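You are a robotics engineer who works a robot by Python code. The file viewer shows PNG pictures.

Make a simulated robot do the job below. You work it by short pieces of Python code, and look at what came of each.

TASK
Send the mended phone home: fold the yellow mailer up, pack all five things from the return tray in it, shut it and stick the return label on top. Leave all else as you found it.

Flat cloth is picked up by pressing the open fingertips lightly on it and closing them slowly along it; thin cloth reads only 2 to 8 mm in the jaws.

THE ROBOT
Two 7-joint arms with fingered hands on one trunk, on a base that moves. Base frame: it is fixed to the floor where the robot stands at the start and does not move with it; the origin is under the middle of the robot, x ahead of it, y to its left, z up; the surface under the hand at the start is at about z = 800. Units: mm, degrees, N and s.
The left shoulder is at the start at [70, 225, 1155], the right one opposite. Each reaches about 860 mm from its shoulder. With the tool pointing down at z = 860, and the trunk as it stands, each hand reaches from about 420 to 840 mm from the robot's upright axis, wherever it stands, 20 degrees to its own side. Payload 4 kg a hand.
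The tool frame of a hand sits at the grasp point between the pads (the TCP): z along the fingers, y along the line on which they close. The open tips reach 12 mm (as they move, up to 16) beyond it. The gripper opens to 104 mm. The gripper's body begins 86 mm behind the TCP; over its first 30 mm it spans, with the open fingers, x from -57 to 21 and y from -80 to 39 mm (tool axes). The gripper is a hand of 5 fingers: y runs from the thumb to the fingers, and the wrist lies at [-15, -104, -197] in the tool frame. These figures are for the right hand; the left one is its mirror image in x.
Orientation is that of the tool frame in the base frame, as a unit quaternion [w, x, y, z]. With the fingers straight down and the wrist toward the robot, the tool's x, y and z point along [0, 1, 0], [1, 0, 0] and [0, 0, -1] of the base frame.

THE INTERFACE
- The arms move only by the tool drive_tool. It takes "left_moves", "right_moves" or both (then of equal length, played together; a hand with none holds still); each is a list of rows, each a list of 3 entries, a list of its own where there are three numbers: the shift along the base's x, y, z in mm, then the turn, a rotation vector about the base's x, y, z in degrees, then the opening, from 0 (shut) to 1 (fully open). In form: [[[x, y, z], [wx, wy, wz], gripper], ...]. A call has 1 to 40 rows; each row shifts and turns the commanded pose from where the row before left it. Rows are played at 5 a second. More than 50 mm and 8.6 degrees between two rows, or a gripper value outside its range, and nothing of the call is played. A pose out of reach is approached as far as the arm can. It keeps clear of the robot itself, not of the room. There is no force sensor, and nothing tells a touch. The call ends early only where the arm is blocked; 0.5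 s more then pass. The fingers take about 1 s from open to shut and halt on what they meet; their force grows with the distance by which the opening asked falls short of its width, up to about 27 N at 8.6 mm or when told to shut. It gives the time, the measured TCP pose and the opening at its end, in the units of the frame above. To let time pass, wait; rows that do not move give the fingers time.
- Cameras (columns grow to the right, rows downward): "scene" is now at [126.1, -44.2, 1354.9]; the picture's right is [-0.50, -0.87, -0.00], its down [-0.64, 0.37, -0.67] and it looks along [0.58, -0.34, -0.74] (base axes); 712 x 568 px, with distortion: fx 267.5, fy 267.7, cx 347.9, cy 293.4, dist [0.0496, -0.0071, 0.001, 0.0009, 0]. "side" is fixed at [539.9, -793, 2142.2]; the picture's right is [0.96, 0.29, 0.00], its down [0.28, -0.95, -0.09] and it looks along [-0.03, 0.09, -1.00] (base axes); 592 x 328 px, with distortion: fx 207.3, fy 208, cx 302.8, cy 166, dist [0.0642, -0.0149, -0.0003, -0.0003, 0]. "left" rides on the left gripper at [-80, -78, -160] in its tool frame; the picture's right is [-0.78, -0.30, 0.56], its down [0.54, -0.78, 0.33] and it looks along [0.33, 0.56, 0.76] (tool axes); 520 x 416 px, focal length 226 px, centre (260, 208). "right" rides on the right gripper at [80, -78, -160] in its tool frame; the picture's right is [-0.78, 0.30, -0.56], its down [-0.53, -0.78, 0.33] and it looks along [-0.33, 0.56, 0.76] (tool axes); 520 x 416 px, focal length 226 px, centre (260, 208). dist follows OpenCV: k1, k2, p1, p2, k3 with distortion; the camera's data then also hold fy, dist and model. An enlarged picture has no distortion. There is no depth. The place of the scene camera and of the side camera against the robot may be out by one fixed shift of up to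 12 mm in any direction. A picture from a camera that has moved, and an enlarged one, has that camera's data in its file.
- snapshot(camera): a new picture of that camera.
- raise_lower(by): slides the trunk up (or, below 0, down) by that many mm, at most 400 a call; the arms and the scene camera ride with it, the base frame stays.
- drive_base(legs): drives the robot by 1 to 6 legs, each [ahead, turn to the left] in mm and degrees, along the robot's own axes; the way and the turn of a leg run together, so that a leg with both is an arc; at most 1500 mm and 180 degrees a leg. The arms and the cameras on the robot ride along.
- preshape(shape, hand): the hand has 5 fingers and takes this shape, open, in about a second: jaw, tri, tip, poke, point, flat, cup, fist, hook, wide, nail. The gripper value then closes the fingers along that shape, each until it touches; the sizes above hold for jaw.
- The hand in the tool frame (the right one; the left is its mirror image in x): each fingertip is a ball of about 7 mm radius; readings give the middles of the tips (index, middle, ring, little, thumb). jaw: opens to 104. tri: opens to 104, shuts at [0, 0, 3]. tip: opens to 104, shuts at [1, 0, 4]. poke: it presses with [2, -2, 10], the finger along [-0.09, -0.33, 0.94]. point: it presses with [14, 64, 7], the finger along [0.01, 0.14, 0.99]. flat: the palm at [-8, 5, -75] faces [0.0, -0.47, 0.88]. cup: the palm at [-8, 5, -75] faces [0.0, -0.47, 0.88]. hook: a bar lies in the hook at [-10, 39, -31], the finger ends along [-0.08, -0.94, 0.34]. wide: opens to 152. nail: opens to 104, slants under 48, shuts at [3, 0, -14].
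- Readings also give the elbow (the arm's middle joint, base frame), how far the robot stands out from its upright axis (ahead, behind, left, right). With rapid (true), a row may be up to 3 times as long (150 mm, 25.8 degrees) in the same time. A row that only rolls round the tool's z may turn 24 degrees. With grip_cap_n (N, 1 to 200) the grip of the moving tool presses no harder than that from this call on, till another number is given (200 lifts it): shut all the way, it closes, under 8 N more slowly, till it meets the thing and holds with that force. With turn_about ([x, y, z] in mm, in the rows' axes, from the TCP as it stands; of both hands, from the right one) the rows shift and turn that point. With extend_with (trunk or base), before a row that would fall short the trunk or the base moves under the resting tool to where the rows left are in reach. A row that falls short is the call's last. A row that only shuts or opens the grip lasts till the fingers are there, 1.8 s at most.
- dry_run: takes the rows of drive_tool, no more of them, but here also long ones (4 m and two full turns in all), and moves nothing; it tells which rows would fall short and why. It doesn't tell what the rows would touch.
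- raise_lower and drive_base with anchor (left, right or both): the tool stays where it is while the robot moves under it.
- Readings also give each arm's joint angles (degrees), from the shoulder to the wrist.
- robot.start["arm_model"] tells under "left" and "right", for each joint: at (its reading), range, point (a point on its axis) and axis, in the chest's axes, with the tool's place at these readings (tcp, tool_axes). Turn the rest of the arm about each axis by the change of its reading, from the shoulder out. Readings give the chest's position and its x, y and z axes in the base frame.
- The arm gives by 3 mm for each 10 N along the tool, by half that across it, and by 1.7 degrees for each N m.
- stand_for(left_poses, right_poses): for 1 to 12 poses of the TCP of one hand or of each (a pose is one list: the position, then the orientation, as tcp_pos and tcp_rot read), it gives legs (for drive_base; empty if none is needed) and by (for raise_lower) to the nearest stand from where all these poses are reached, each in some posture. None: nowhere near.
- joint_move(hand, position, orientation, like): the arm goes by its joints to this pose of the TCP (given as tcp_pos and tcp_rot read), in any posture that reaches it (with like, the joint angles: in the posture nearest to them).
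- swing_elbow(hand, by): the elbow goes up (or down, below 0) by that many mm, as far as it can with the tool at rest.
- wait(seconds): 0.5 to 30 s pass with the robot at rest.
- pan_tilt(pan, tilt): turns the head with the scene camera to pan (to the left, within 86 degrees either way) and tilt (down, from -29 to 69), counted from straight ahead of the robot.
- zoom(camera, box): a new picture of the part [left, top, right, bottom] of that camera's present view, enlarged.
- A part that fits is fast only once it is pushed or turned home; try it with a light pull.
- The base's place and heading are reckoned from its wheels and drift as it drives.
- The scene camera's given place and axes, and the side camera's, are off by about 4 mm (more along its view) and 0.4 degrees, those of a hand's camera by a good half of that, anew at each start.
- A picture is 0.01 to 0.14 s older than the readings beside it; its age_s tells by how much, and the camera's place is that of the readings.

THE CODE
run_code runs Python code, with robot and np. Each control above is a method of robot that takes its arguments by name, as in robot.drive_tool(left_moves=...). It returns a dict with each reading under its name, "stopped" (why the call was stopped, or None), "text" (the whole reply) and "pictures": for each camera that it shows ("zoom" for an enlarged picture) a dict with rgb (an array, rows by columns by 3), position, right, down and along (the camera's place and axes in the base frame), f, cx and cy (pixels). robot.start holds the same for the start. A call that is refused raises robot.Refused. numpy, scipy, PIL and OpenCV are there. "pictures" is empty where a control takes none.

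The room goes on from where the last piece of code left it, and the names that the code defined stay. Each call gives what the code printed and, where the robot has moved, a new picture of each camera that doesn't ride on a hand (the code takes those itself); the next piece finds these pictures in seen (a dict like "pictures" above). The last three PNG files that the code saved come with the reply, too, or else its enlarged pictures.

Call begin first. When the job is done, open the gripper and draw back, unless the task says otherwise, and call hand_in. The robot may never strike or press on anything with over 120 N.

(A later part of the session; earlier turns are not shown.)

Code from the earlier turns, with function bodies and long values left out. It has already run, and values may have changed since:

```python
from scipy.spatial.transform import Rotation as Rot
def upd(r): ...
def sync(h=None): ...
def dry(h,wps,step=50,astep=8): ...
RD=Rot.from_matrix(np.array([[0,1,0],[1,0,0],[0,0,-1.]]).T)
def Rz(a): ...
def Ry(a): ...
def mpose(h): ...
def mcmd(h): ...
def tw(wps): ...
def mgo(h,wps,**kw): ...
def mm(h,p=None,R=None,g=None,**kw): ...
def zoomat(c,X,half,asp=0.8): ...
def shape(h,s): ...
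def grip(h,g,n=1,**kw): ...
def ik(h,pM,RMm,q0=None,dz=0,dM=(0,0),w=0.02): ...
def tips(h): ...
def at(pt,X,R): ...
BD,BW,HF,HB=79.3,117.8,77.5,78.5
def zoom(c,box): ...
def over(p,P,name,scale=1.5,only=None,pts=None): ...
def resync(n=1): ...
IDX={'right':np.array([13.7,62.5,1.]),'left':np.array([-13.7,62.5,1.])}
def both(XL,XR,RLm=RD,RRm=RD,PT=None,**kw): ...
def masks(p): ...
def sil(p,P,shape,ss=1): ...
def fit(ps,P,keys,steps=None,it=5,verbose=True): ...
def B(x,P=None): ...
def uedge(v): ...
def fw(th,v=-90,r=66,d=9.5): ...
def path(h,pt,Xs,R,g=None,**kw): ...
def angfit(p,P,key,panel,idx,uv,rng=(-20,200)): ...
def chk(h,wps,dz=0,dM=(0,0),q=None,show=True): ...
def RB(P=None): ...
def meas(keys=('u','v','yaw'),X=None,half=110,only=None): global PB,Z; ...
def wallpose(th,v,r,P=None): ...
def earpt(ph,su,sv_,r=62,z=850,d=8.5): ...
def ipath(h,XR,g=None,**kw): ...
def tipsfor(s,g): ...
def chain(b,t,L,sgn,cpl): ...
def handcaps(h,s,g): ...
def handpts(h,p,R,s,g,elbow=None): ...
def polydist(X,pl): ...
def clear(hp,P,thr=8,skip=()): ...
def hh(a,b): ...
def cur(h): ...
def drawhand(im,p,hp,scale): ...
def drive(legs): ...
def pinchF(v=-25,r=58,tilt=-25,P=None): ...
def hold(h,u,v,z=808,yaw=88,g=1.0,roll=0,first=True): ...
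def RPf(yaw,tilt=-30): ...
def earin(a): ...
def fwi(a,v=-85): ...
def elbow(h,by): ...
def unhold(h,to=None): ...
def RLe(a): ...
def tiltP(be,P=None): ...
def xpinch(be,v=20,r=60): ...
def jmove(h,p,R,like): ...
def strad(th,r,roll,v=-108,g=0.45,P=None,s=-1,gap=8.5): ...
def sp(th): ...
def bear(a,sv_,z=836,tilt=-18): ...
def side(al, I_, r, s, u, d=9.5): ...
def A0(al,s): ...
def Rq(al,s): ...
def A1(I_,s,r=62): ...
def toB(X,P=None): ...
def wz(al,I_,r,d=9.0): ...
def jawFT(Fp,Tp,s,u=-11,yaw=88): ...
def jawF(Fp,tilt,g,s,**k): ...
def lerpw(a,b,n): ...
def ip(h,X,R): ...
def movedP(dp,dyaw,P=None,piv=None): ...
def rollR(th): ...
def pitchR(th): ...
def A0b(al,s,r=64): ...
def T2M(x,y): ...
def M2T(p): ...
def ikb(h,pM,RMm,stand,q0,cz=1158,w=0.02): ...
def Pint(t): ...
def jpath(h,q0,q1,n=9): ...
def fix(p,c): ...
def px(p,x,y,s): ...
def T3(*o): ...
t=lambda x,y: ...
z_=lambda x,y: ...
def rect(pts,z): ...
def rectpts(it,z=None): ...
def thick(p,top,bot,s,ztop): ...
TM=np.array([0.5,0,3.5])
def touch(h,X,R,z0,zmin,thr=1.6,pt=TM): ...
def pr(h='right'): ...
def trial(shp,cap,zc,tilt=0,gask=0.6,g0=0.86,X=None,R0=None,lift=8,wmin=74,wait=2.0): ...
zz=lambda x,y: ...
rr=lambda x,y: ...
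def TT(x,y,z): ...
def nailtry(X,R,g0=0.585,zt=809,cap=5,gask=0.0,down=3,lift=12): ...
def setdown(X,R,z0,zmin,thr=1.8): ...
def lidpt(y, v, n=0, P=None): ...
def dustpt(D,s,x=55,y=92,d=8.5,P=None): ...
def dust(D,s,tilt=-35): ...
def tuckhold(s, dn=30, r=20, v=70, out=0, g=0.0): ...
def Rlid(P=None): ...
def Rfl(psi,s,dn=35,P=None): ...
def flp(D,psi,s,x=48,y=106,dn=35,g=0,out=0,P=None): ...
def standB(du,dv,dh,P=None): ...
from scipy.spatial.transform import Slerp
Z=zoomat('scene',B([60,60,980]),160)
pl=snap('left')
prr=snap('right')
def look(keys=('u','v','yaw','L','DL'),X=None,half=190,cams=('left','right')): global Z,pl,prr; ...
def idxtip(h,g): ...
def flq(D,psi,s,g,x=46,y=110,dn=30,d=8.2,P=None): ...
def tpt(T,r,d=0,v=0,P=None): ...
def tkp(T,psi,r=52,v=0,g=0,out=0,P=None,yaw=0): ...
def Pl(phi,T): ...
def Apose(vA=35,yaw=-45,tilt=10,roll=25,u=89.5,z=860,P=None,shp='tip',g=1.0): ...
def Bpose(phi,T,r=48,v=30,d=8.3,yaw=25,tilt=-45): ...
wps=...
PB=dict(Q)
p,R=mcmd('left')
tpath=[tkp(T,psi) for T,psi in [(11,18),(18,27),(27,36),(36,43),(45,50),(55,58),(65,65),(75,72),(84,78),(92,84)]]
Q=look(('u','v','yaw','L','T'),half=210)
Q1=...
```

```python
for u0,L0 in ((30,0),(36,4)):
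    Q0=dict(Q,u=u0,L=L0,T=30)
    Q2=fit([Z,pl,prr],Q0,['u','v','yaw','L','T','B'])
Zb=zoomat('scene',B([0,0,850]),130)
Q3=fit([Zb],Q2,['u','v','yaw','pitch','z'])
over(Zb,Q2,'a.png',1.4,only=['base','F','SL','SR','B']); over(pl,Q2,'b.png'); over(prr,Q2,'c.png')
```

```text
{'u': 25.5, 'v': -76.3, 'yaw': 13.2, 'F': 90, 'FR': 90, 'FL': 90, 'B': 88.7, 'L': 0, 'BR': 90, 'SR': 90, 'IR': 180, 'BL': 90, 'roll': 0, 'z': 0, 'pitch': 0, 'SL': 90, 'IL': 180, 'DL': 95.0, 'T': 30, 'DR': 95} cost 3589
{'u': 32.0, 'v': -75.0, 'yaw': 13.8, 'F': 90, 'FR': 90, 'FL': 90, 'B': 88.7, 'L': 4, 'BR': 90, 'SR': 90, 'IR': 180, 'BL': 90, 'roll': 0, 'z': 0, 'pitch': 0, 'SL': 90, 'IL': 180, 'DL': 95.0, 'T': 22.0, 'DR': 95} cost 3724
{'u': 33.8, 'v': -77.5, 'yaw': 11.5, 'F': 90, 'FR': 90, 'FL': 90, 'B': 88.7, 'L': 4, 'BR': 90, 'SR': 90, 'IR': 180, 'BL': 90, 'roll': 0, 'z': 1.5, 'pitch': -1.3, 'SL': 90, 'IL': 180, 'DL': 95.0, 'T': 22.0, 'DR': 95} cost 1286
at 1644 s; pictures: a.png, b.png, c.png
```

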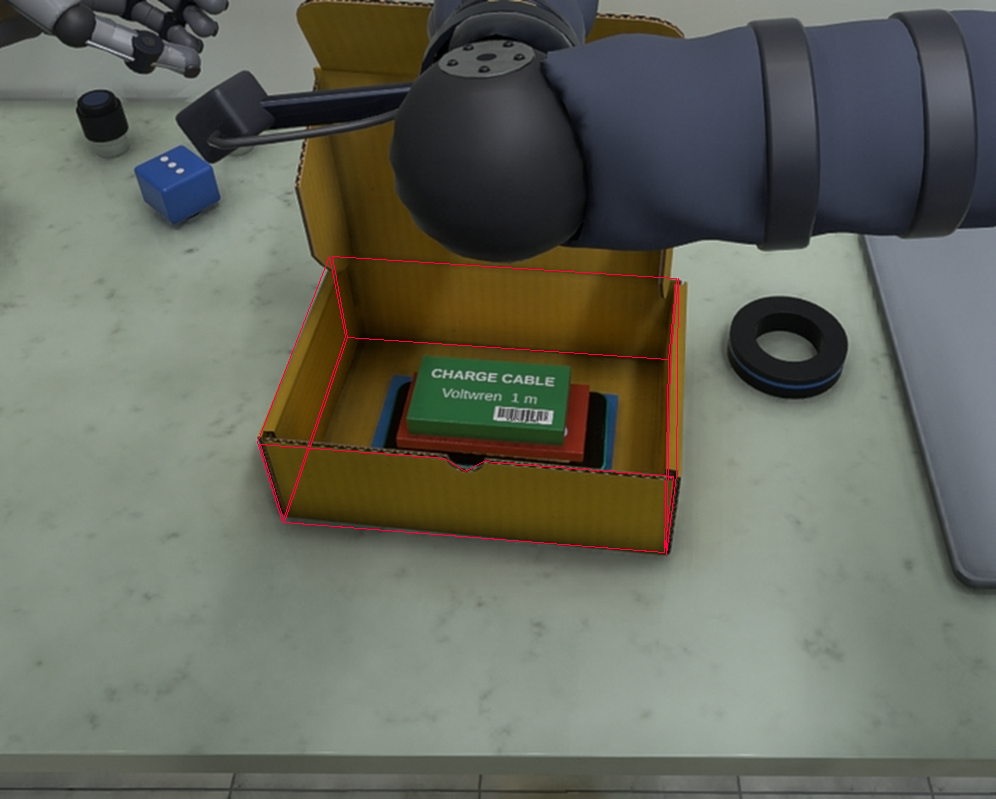

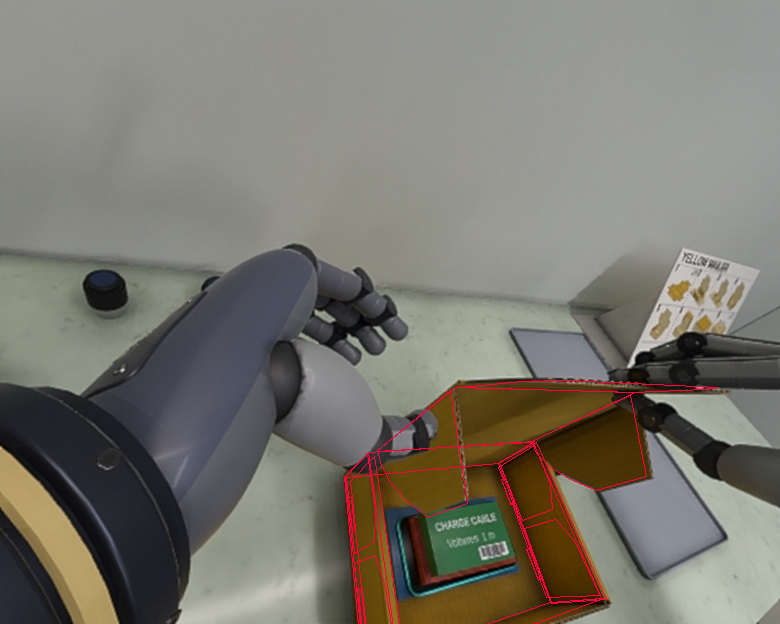

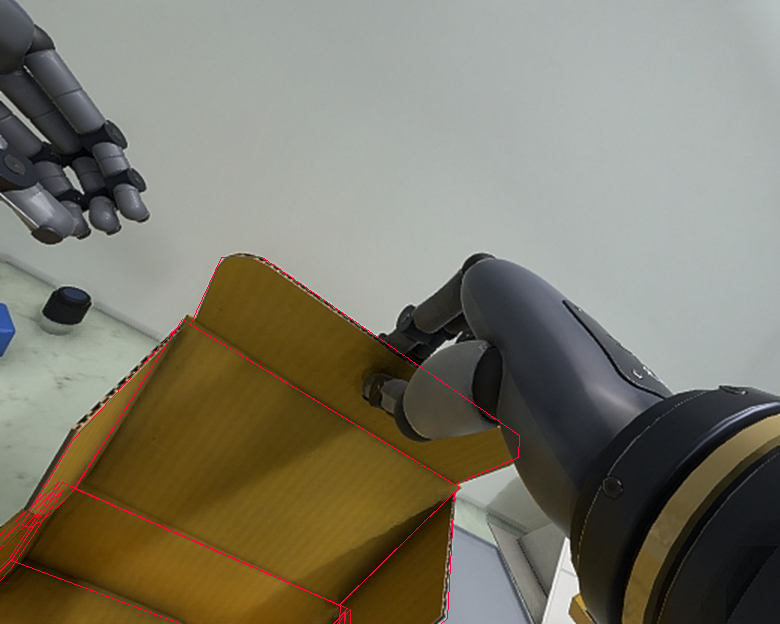

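```python
PB=dict(Q2,u=31.5,v=-76,yaw=13,L=-5,T=50)
def tk2(T,psi,dy=6,r=52,v=0,g=0,out=0):
    R=Rz(dy)*Rlid()*Ry(-psi)*RD; return at(TM,tpt(T,r,0,v),R)-R.apply([0,0,out]),R,g
print(mcmd('right')[0].round(1),[tk2(T,psi)[0].round(1) for T,psi in [(45,52),(55,58),(65,65)]])
mgo('right',[tk2(T,psi) for T,psi in [(45,52),(55,58),(63,64),(70,69)]],step=3,astep=3)
upd(robot.wait(seconds=0.5)); pr('right')
PB['T']=65; Q=look(('u','v','yaw','L','T'),half=210)
```

```text
[  83.4  -65.1 1073.8] [array([  92.9,  -62.6, 1073.6]), array([  86.3,  -64.2, 1067.1]), array([  80.8,  -65.5, 1059.4])]
right pM [  76.7  -65.9 1061.3] err [-1.8  0.1  6.1] rerr [-0.4 -0.4 -0.2] w 0.0 j [  91   12 -107  105  -12  -96  105]
w 0.0 err [-1.8  0.1  6.1] tips [[80.5, -57.9, 1063.7], [75.0, -66.1, 1053.5]]
{'u': 27.8, 'v': -76, 'yaw': 13, 'F': 90, 'FR': 90, 'FL': 90, 'B': 88.7, 'L': -5, 'BR': 90, 'SR': 90, 'IR': 180, 'BL': 90, 'roll': 0, 'z': 0, 'pitch': 0, 'SL': 90, 'IL': 180, 'DL': 95.0, 'T': 64.5, 'DR': 95} cost 3280
at 1647 s; pictures: scene, side, a.png, b.png, c.png
```

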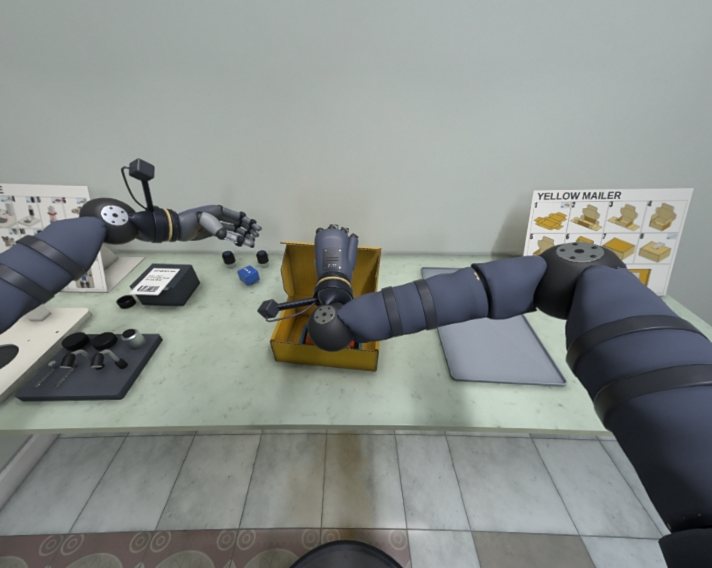

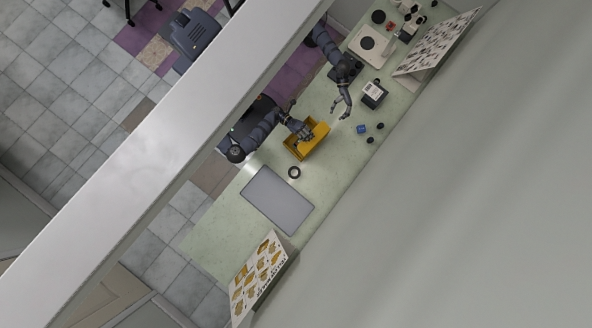

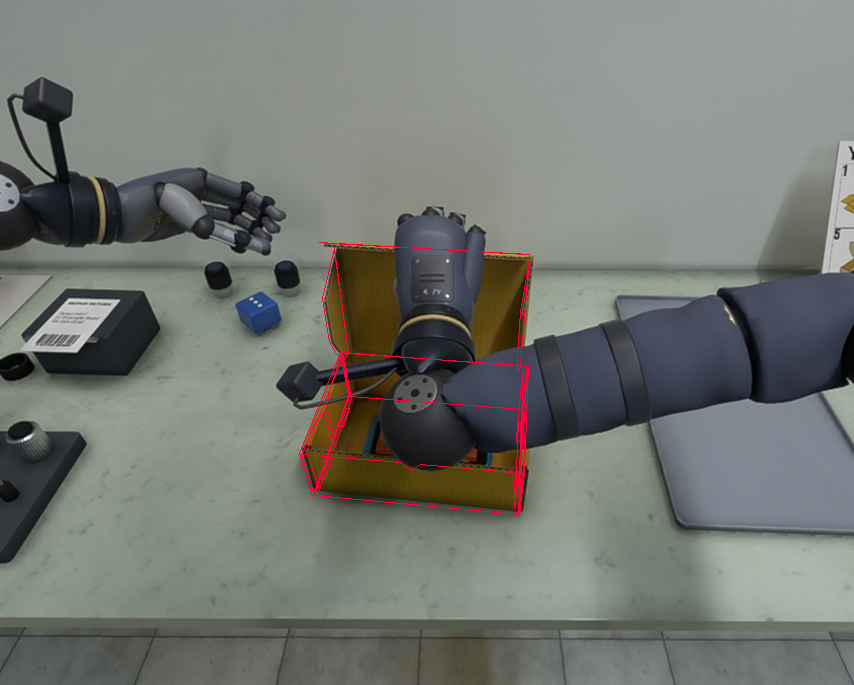

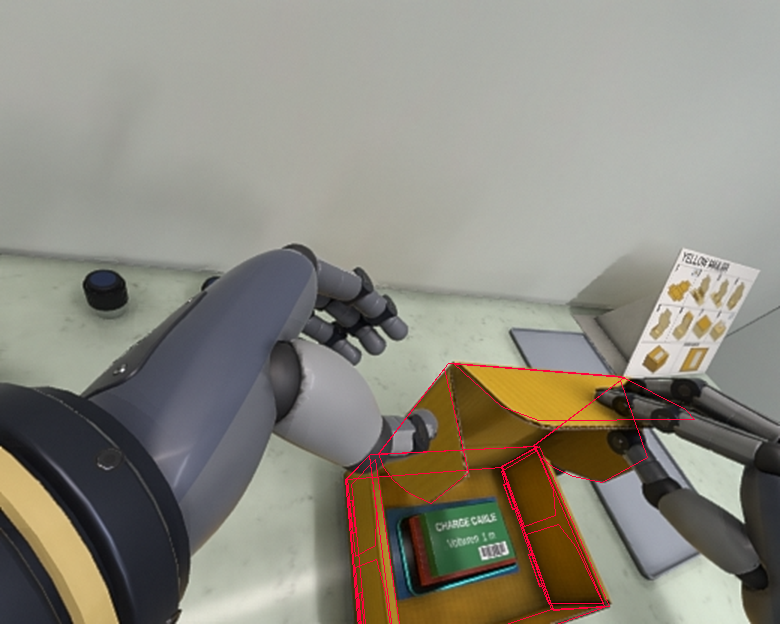

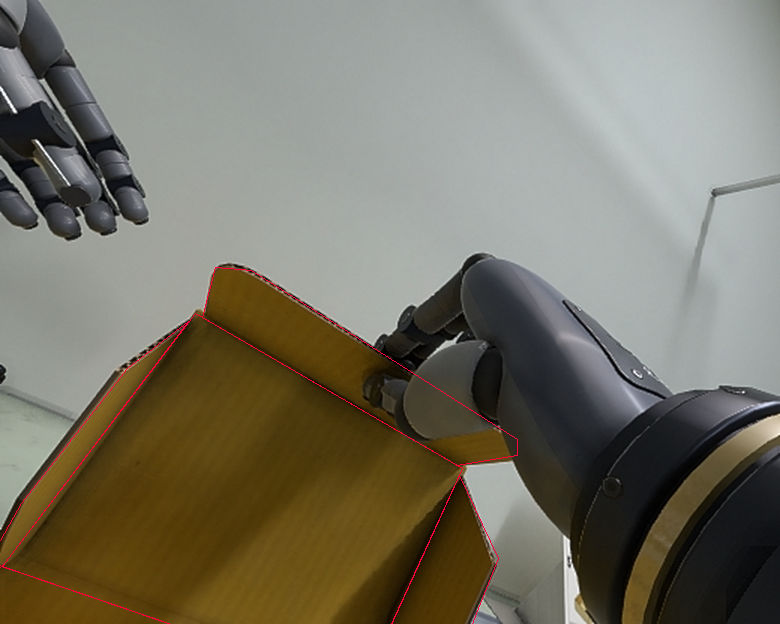

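```python
PB.update(u=30.5)
mgo('right',[tk2(T,psi) for T,psi in [(78,74),(85,79),(92,84),(98,88)]],step=3,astep=3)
upd(robot.wait(seconds=0.5)); pr('right')
PB.update(T=90,u=28); Q=look(('u','v','yaw','L','T'),half=210)
```

```text
right pM [  69.9  -67.1 1035.7] err [-2.1  0.2  6.2] rerr [-0.4 -0.7  0. ] w 0.0 j [  76   12 -107   96  -45  -98  105]
w 0.0 err [-1.9  0.3  6.4] tips [[72.8, -59.4, 1040.2], [70.9, -66.4, 1028.0]]
{'u': 29.5, 'v': -76.5, 'yaw': 13.6, 'F': 90, 'FR': 90, 'FL': 90, 'B': 88.7, 'L': -5, 'BR': 90, 'SR': 90, 'IR': 180, 'BL': 90, 'roll': 0, 'z': 0, 'pitch': 0, 'SL': 90, 'IL': 180, 'DL': 95.0, 'T': 94.0, 'DR': 95} cost 4004
at 1651 s; pictures: scene, side, a.png, b.png, c.png
```

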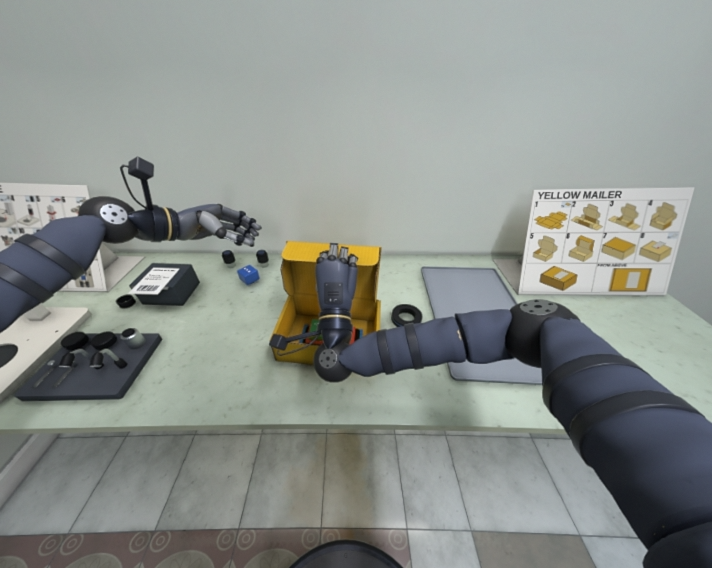

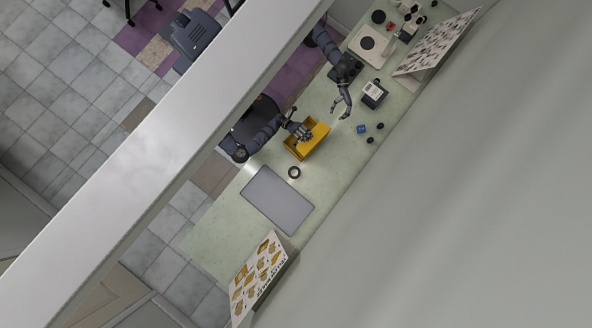

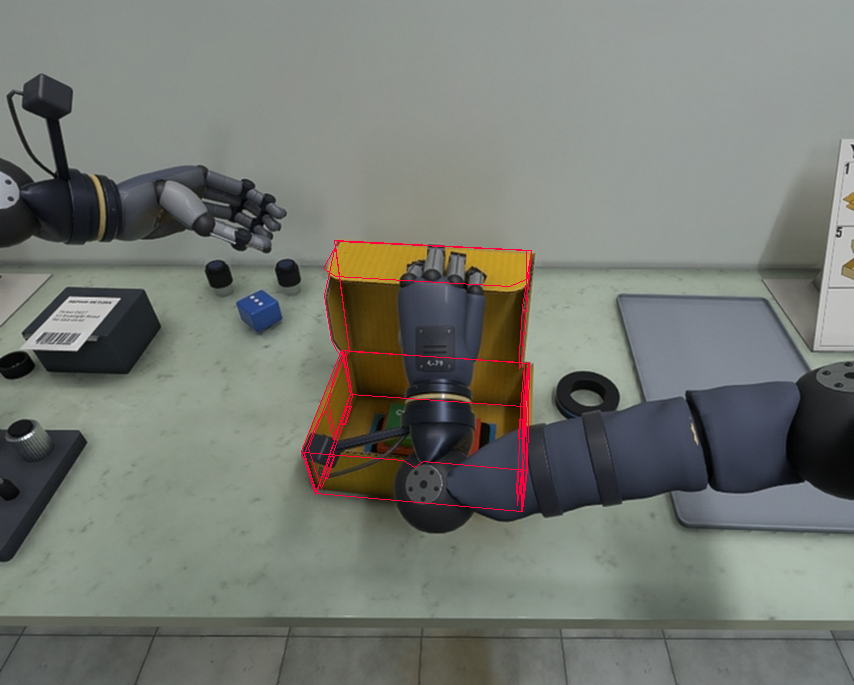

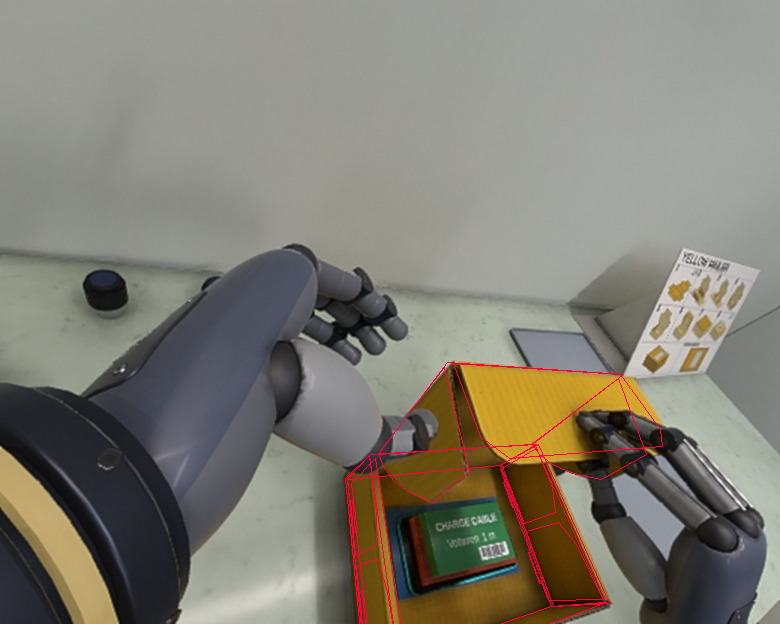

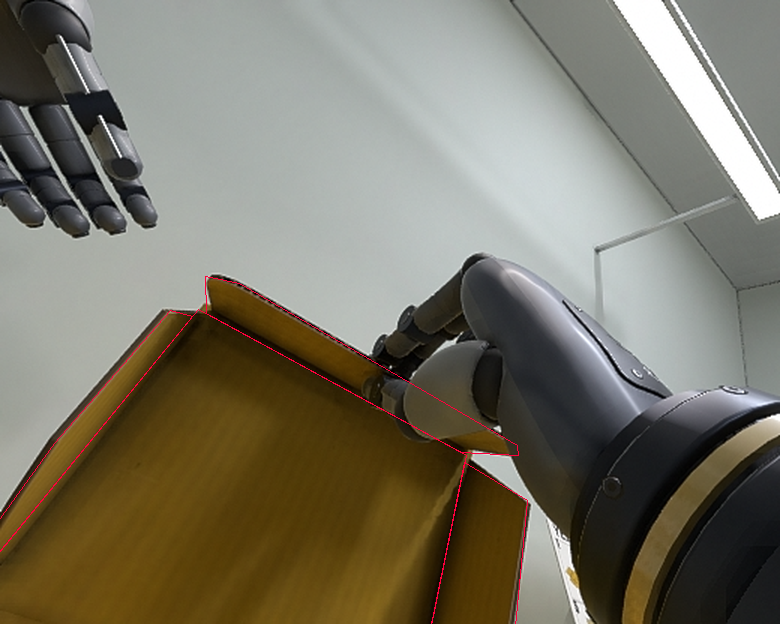

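```python
upd(robot.wait(seconds=15))
PB.update(u=30.5)
mgo('right',[tk2(T,psi) for T,psi in [(88,82),(78,74),(69,67)]],step=4,astep=4); pr('right')
grip('right',0.4,4)
mgo('right',[tk2(69,67,g=0.4,out=60)],step=12)
upd(robot.wait(seconds=1)); sync('right')
PB.update(T=65,u=29); Q=look(('u','v','yaw','L','T'),half=210)
```

```text
right pM [  76.9  -65.6 1057.1] err [-1.1  0.2  1. ] rerr [-0.6 -0.1 -0. ] w 0.0 j [ 77  15 -92 105 -21 -91  91]
w 0.0 err [-1.1  0.2  1. ] tips [[79.3, -58.6, 1057.7], [75.3, -66.6, 1048.2]]
right pM [  29.3  -83.  1086.4] err [ 0.8 -0.1  0.9] rerr [-0.6 -0.1 -0. ] w 40.3 j [  78   14  -90  116  -19 -101   86]
{'u': 31.0, 'v': -76, 'yaw': 13.8, 'F': 90, 'FR': 90, 'FL': 90, 'B': 88.7, 'L': -5, 'BR': 90, 'SR': 90, 'IR': 180, 'BL': 90, 'roll': 0, 'z': 0, 'pitch': 0, 'SL': 90, 'IL': 180, 'DL': 95.0, 'T': 72.0, 'DR': 95} cost 4664
at 1673 s; pictures: scene, side, a.png, b.png, c.png
```

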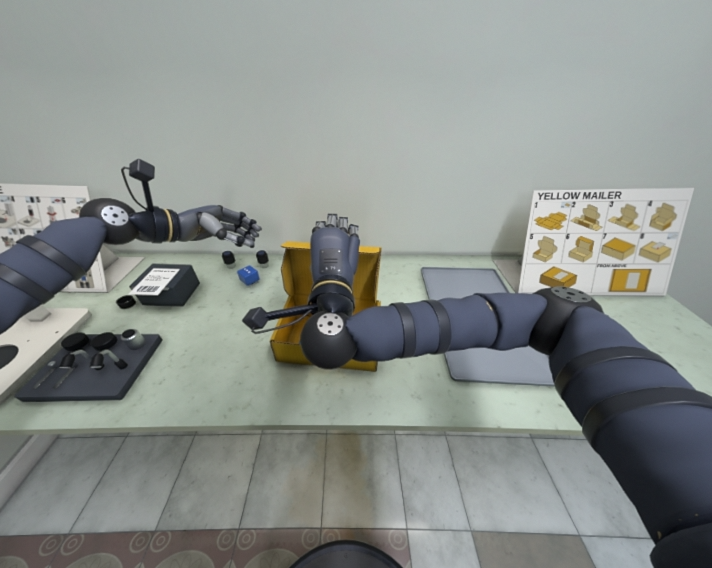

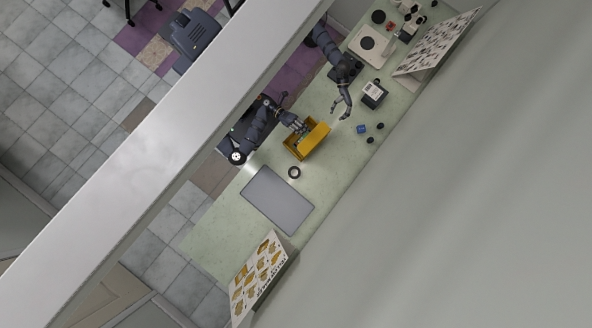

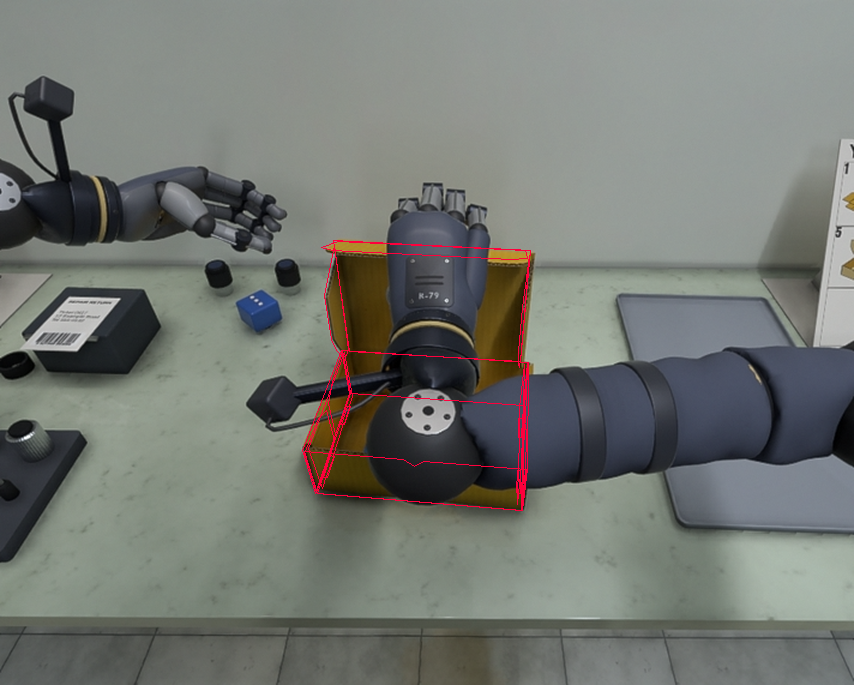

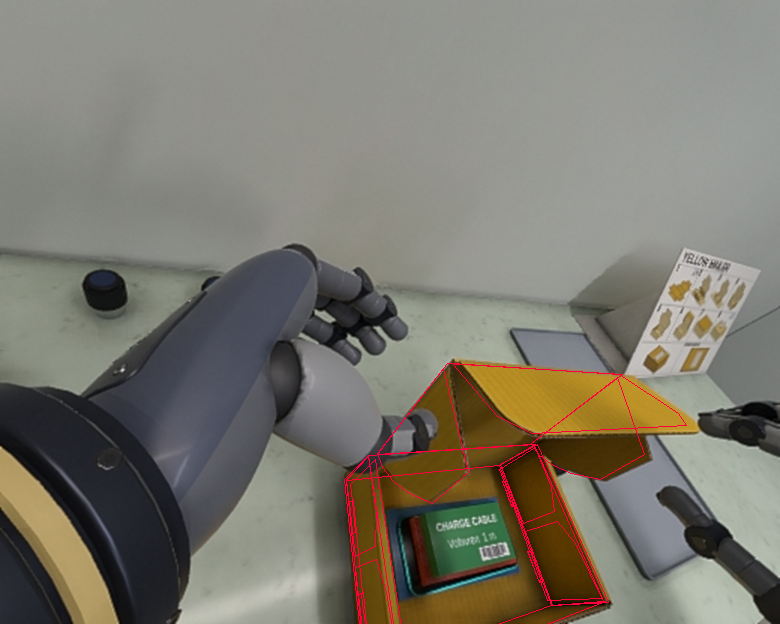

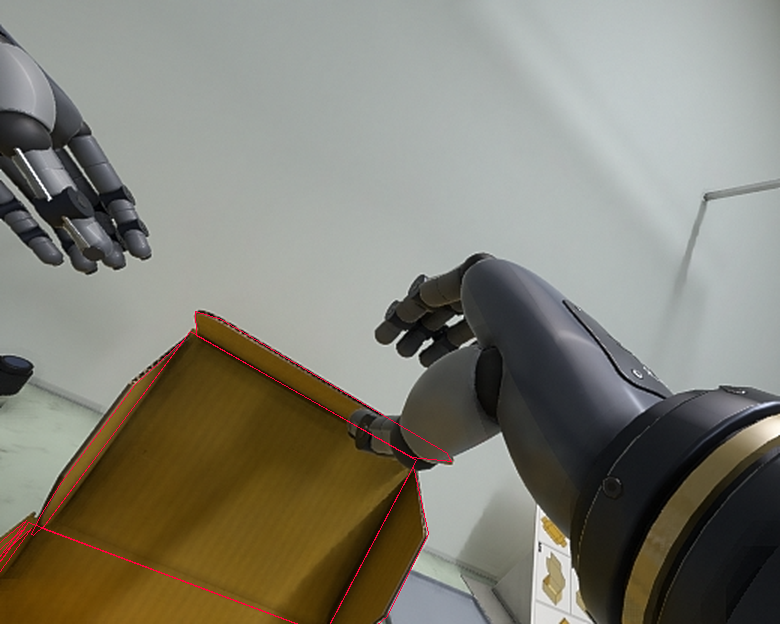

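```python
PB=dict(Q)
RA=lambda yaw=-52,tilt=15,roll=25: RB()*Rz(yaw)*Ry(tilt)*RD*Rot.from_rotvec([0,0,roll],degrees=True)
TPL=tipsfor('tip',1.0)[0]*[-1,1,1]
def push(phi,y=130,v=35,d=8.3,R=None):
    R=R or RA(); return at(TPL,lidpt(y,v,d,Pl(phi,72)),R),R,1.0
def stop(u=-89.5,v=35,z=845,yaw=20,tilt=-45):
    R=RPf(yaw,tilt); return at(IDX['right'],B([u,v,z]),R),R,None
ws=stop(); q,e,pts=ik('right',ws[0],ws[1]); hS=handpts('right',ws[0],ws[1],'point',1.0,pts[0]); print(q,e,clear(hS,Pl(30,72),15))
for kw in (dict(),dict(yaw=-60,tilt=10)):
  q=None
  for phi in (104,96,80,60,45,30,12):
    w=push(phi,R=RA(**kw)); q,e,pts=ik('left',w[0],w[1],q0=q); hp=handpts('left',w[0],w[1],'tip',1.0,pts[0])
    print(phi,w[0].round(),q.astype(int),e,clear(hp,Pl(min(phi,96.3),72),12),hh(hp,hS))
print(mpose('left')[0].round(),toB(mpose('left')[0],PB).round())
```

```text
[  55.   16. -114.  111.  -36.  -92.  104.] 0.0 [(2, 'F', 'index'), (14, 'F', 'indexM')]
104 [ 116.   38. 1021.] [ 97   0 -74   7 100 -94 -70] 12.1 [] (249, 'index', 'index')
96 [  99.   34. 1025.] [ 97  -1 -74   7 100 -97 -69] 1.7 [(-3, 'L', 'indexM'), (-2, 'T', 'indexM'), (-1, 'L', 'index'), (2, 'T', 'index'), (10, 'L', 'indexP'), (10, 'L', 'middleP'), (10, 'T', 'indexP'), (10, 'T', 'middleP'), (11, 'L', 'middleM'), (11, 'T', 'middleM')] (238, 'index', 'index')
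80 [  64.   25. 1026.] [ 93  17 -73  44 101 -95 -50] 0.0 [(0, 'L', 'index'), (2, 'L', 'indexM'), (3, 'T', 'indexM'), (6, 'T', 'index')] (212, 'index', 'index')
60 [  22.   15. 1013.] [ 89  26 -72  64 102 -92 -40] 0.0 [(0, 'L', 'index'), (7, 'L', 'indexM'), (9, 'T', 'indexM'), (10, 'T', 'index')] (175, 'index', 'index')
45 [ -6.   8. 994.] [ 86  31 -72  75 102 -89 -36] 0.0 [(0, 'L', 'index'), (10, 'L', 'indexM')] (143, 'index', 'index')
30 [-27.   3. 969.] [ 83  35 -73  82 101 -86 -33] 0.0 [(-1, 'L', 'index'), (12, 'L', 'indexM')] (109, 'index', 'index')
12 [-44.  -1. 932.] [ 79  37 -74  87  99 -82 -32] 0.0 [(-1, 'L', 'index')] (69, 'index', 'index')
104 [ 123.   42. 1016.] [ 96   1 -72   7 101 -94 -79] 15.7 [] (249, 'index', 'index')
96 [ 106.   38. 1021.] [ 96   1 -72   7 101 -97 -79] 5.2 [(-3, 'L', 'indexM'), (-3, 'T', 'indexM'), (-1, 'L', 'index'), (2, 'T', 'index'), (9, 'L', 'indexP'), (9, 'T', 'indexP'), (11, 'L', 'middleM'), (11, 'L', 'middleP'), (11, 'T', 'middleM'), (11, 'T', 'middleP')] (238, 'index', 'index')
80 [  70.   29. 1022.] [ 91  16 -71  41 103 -95 -61] 0.0 [(0, 'L', 'index'), (1, 'L', 'indexM'), (3, 'T', 'indexM'), (5, 'T', 'index')] (212, 'index', 'index')
60 [  28.   19. 1009.] [ 87  26 -70  62 104 -92 -51] 0.0 [(0, 'L', 'index'), (6, 'L', 'indexM'), (9, 'T', 'indexM'), (10, 'T', 'index')] (175, 'index', 'index')
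45 [  1.  12. 990.] [ 84  31 -70  73 104 -89 -47] 0.0 [(0, 'L', 'index'), (9, 'L', 'indexM')] (143, 'index', 'index')
30 [-21.   7. 964.] [ 81  35 -71  80 103 -86 -44] 0.0 [(-1, 'L', 'index'), (11, 'L', 'indexM')] (109, 'index', 'index')
12 [-37.   3. 927.] [ 77  38 -72  85 101 -82 -44] 0.0 [(-1, 'L', 'index')] (69, 'index', 'index')
[  53.  107. 1061.] [  65.  172. 1061.]
at 1673 s; pictures: none, as the robot has not moved
```

```python
out=[]
for v in (45,60,75):
  for yaw in (-40,-55,-70):
    for tilt in (10,0,-15,-30):
      for roll in (0,15,30):
        R=RA(yaw,tilt,roll); w0=push(102,v=v,y=135,R=R); w=push(96.3,v=v,y=135,R=R)
        hp=handpts('left',w[0],w[1],'tip',1.0); c=[x for x in clear(hp,Pl(96.3,72),20) if not x[2].startswith('index')]
        ci=min([x[0] for x in clear(hp,Pl(96.3,72),20) if x[2] in('indexM','indexP')]+[20])
        m=min([x[0] for x in c]+[20])
        if m<6: continue
        q,e,pts=ik('left',w0[0],w0[1])
        if e<0.5 and q[3]>35: out.append((ci,m,v,yaw,tilt,roll,q.astype(int).tolist()))
for o in sorted(out,reverse=True)[:14]: print(o)
```

```text
(-5, 10, 75, -70, 10, 0, [94, 18, -75, 37, 101, -87, -55])
(-5, 10, 60, -70, 10, 0, [94, 17, -75, 38, 101, -86, -53])
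(-5, 10, 45, -70, 10, 0, [94, 16, -76, 39, 101, -86, -52])
(-5, 7, 75, -40, 10, 15, [93, 24, -77, 51, 100, -81, -33])
(-5, 7, 75, -55, 10, 0, [93, 25, -78, 54, 98, -80, -31])
(-5, 7, 60, -40, 10, 15, [93, 23, -77, 52, 99, -81, -31])
(-5, 7, 60, -55, 10, 0, [93, 24, -78, 55, 98, -79, -30])
(-5, 7, 45, -40, 10, 15, [93, 22, -77, 52, 99, -80, -29])
(-5, 7, 45, -55, 10, 0, [93, 23, -78, 55, 98, -79, -28])
at 1673 s; pictures: none, as the robot has not moved
```

```python
R0=RA(-60,12,0)
# right hand to the front stop
p,R=mcmd('right'); mm('right',p+RB().apply([-70,0,0]),R,step=20,quiet=True)
shape('right','point')
w1=stop(u=-150,z=930); w2=stop(u=-105,z=850)
cw=cur('right') if False else None
mgo('right',[w1,w2],step=20)
shape('left','tip')
p,R=mcmd('left')
a=push(104,v=150,y=140,R=R0); b=push(103,v=45,y=136,R=R0)
wl=lerpw((p,R,1.0),a,3)+lerpw(a,b,3)
chk('left',wl)
for w in wl: print(clear(handpts('left',w[0],w[1],'tip',1.0),Pl(96.3,72),12))
dry('left',tw(wl))
```

```text
right pM [-109.1 -102.7  806.8] err [-0.1  0.6  0.3] rerr [ 0.4  0.1 -0.1] w 96.3 j [ 36  20 -96 113 -48 -82  90]
left [  61.  118. 1051.] [ 79  44 -62  64 113 -65   2] 0.0 elbow [-347.  219. 1113.] wrist [ -48.  258. 1186.]
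left [  69.  129. 1040.] [ 89  32 -68  45 107 -81 -26] 0.0 elbow [-288.  179. 1150.] wrist [   7.  242. 1223.]
left [  76.  141. 1029.] [ 94  24 -75  37  99 -87 -51] 0.0 elbow [-254.  142. 1177.] wrist [  45.  195. 1244.]
left [  83.  107. 1028.] [ 94  23 -76  42  98 -86 -45] 0.0 elbow [-250.  138. 1175.] wrist [  52.  161. 1243.]
left [  91.   72. 1027.] [ 94  21 -76  45  98 -84 -41] 0.0 elbow [-244.  130. 1174.] wrist [  59.  127. 1242.]
left [  98.   38. 1026.] [ 94  19 -77  47  97 -83 -37] 0.0 elbow [-236.  118. 1174.] wrist [  67.   92. 1241.]
[]
[]
[]
[]
[(12, 'L', 'indexM'), (12, 'T', 'indexM')]
[(10, 'L', 'indexM'), (10, 'T', 'indexM')]
every row is in reach
left fingertips at the last pose, as now bent (base frame): [[603.0, -518.0, 1011.0], [609.0, -467.0, 1072.0], [625.0, -464.0, 1081.0], [636.0, -463.0, 1085.0], [596.0, -403.0, 1037.0]]
at 1680 s; pictures: scene, side
```

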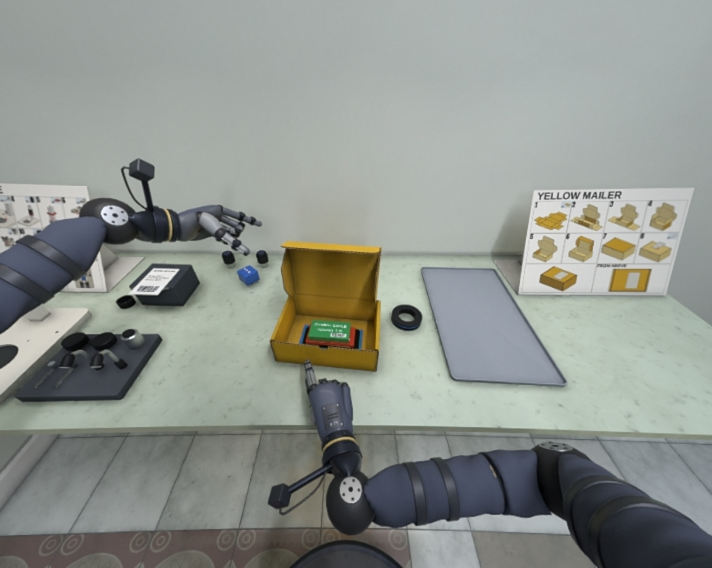

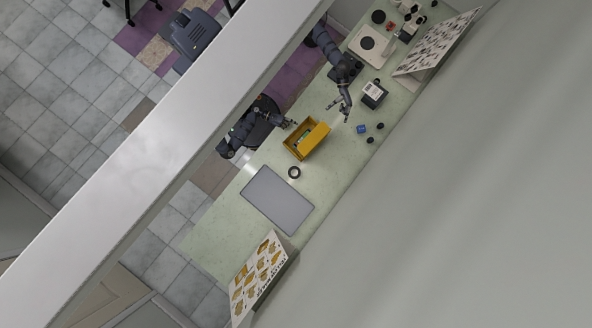

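```python
mgo('left',wl,step=15)
mgo('right',[stop(u=-89.5,v=40,z=847)],step=6)
Q=look(('u','v','yaw','L','T'),half=210)
def Rmix(t): return Slerp([0,1],Rot.concatenate([R0,RA()]))(np.clip(t,0,1))
mgo('left',[push(phi,v=42,y=134,R=Rmix((90-phi)/45)) for phi in (96,90,82,74,66,55)],step=5,astep=3)
upd(robot.wait(seconds=0.5)); pr('left'); pr('right')
PB['L']=180-88.7-55
Q=look(('u','v','yaw','L','T'),X=B([0,0,930]),half=190)
```

```text
left pM [  96.5   39.2 1024.5] err [-1.5  1.2 -1.3] rerr [-0.3 -0.2  0.2] w 93.4 j [ 92  19 -73  48  95 -84 -36]
right pM [-95.7 -94.7 803.2] err [-0.6  0.1 -0.3] rerr [0.3 0.1 0.1] w 96.3 j [ 37  19 -95 111 -47 -80  90]
{'u': 28.5, 'v': -76, 'yaw': 12.6, 'F': 90, 'FR': 90, 'FL': 90, 'B': 88.7, 'L': -5, 'BR': 90, 'SR': 90, 'IR': 180, 'BL': 90, 'roll': 0, 'z': 0, 'pitch': 0, 'SL': 90, 'IL': 180, 'DL': 95.0, 'T': 75.0, 'DR': 95} cost 7532
left pM [   1.9   17.5 1009.7] err [-2.7  0.4 -1.3] rerr [-0.1 -0.1  0.3] w 91.4 j [ 88  32 -72  74 101 -89 -33]
w 90.3 err [-2.6  0.5 -1.3] tips [[25.4, -22.6, 995.2], [-27.7, 68.4, 1022.1]]
w 95.7 err [-0.8 -0.1 -0.3] tips [[-65.6, -58.9, 847.7], [-103.4, -78.1, 844.4]]
{'u': 26.2, 'v': -73.8, 'yaw': 14.6, 'F': 90, 'FR': 90, 'FL': 90, 'B': 88.7, 'L': 35.3, 'BR': 90, 'SR': 90, 'IR': 180, 'BL': 90, 'roll': 0, 'z': 0, 'pitch': 0, 'SL': 90, 'IL': 180, 'DL': 95.0, 'T': 72.0, 'DR': 95} cost 3293
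at 1697 s; pictures: scene, side, a.png, b.png, c.png
```

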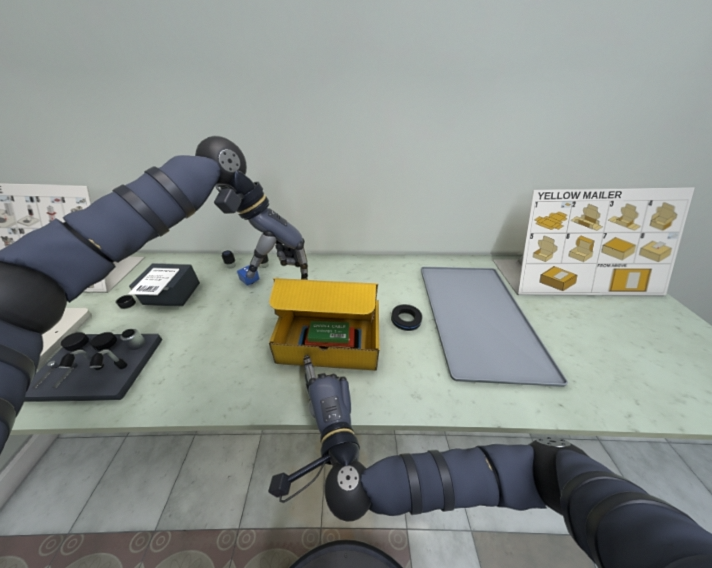

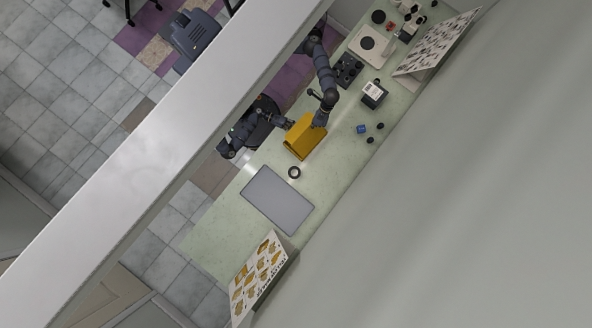

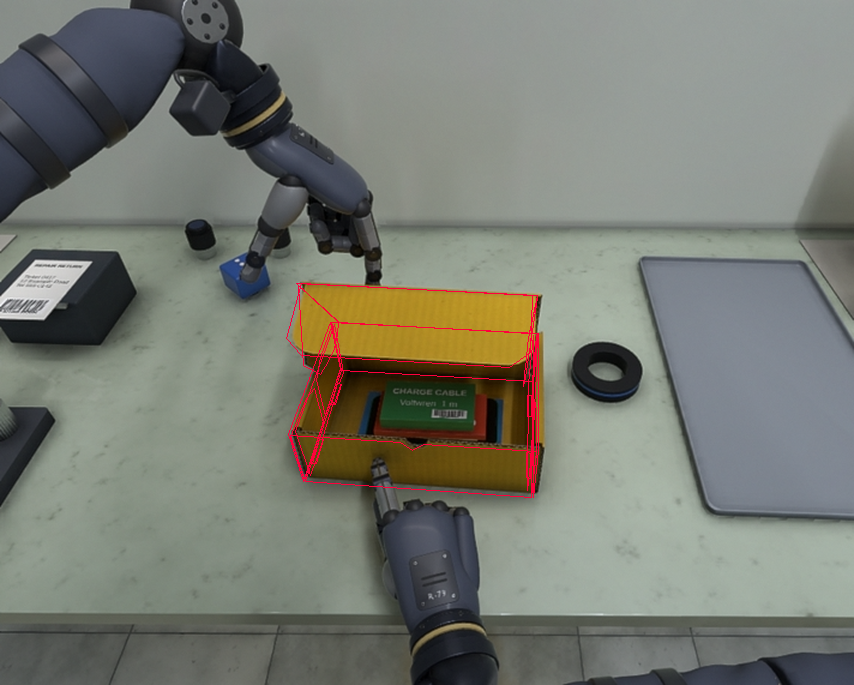

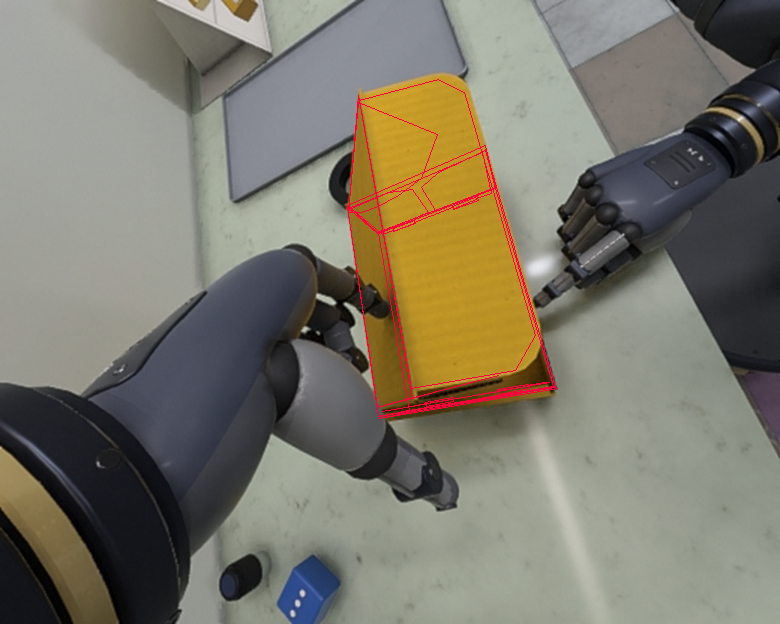

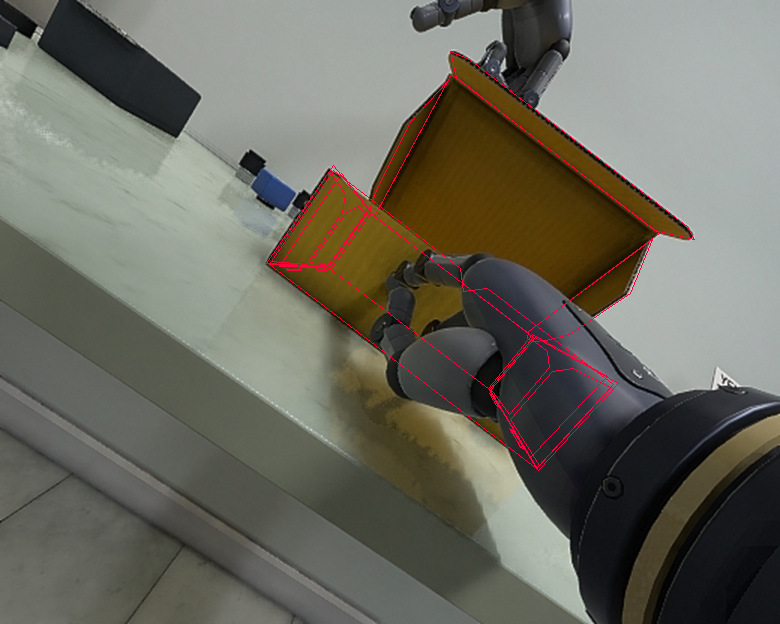

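```python
PB=dict(Q,u=28)
mgo('left',[push(phi,v=42,y=132,R=RA()) for phi in (48,40,31)],step=5,astep=3); pr('left')
mgo('right',[stop(u=-150,v=35,z=860)],step=12)
mgo('left',[push(phi,v=42,y=131,R=RA()) for phi in (25,19,13)],step=4,astep=3)
upd(robot.wait(seconds=0.5)); pr('left')
PB['L']=180-88.7-15
Q=look(('u','v','yaw','L','T'),X=B([0,0,880]),half=170); print('phi',180-Q['B']-Q['L'])
```

```text
left pM [-34.7  10.3 970.7] err [-0.9 -0.7 -1. ] rerr [-0.3 -0.3  0. ] w 90.3 j [ 84  37 -74  84 102 -86 -33]
w 90.3 err [-0.9 -0.7 -1. ] tips [[-16.1, -31.3, 954.9], [-61.3, 62.8, 983.1]]
right pM [-155.6 -114.8  816.6] err [-0.5 -0.3  0.1] rerr [ 0.2  0.1 -0.5] w 0.0 j [ 32  19 -99 118 -53 -87  86]
left pM [-50.7   8.9 934. ] err [-0.6  2.2 -0.1] rerr [-0.2 -0.3  0. ] w 90.2 j [ 80  40 -75  89 100 -82 -32]
w 90.5 err [-0.6  2.  -0.1] tips [[-30.3, -32.9, 917.0], [-77.3, 61.2, 946.5]]
{'u': 26.2, 'v': -76.8, 'yaw': 14.6, 'F': 90, 'FR': 90, 'FL': 90, 'B': 88.7, 'L': 78.8, 'BR': 90, 'SR': 90, 'IR': 180, 'BL': 90, 'roll': 0, 'z': 0, 'pitch': 0, 'SL': 90, 'IL': 180, 'DL': 95.0, 'T': 67.0, 'DR': 95} cost 1207
phi 12.5
at 1708 s; pictures: scene, side, a.png, b.png, c.png
```

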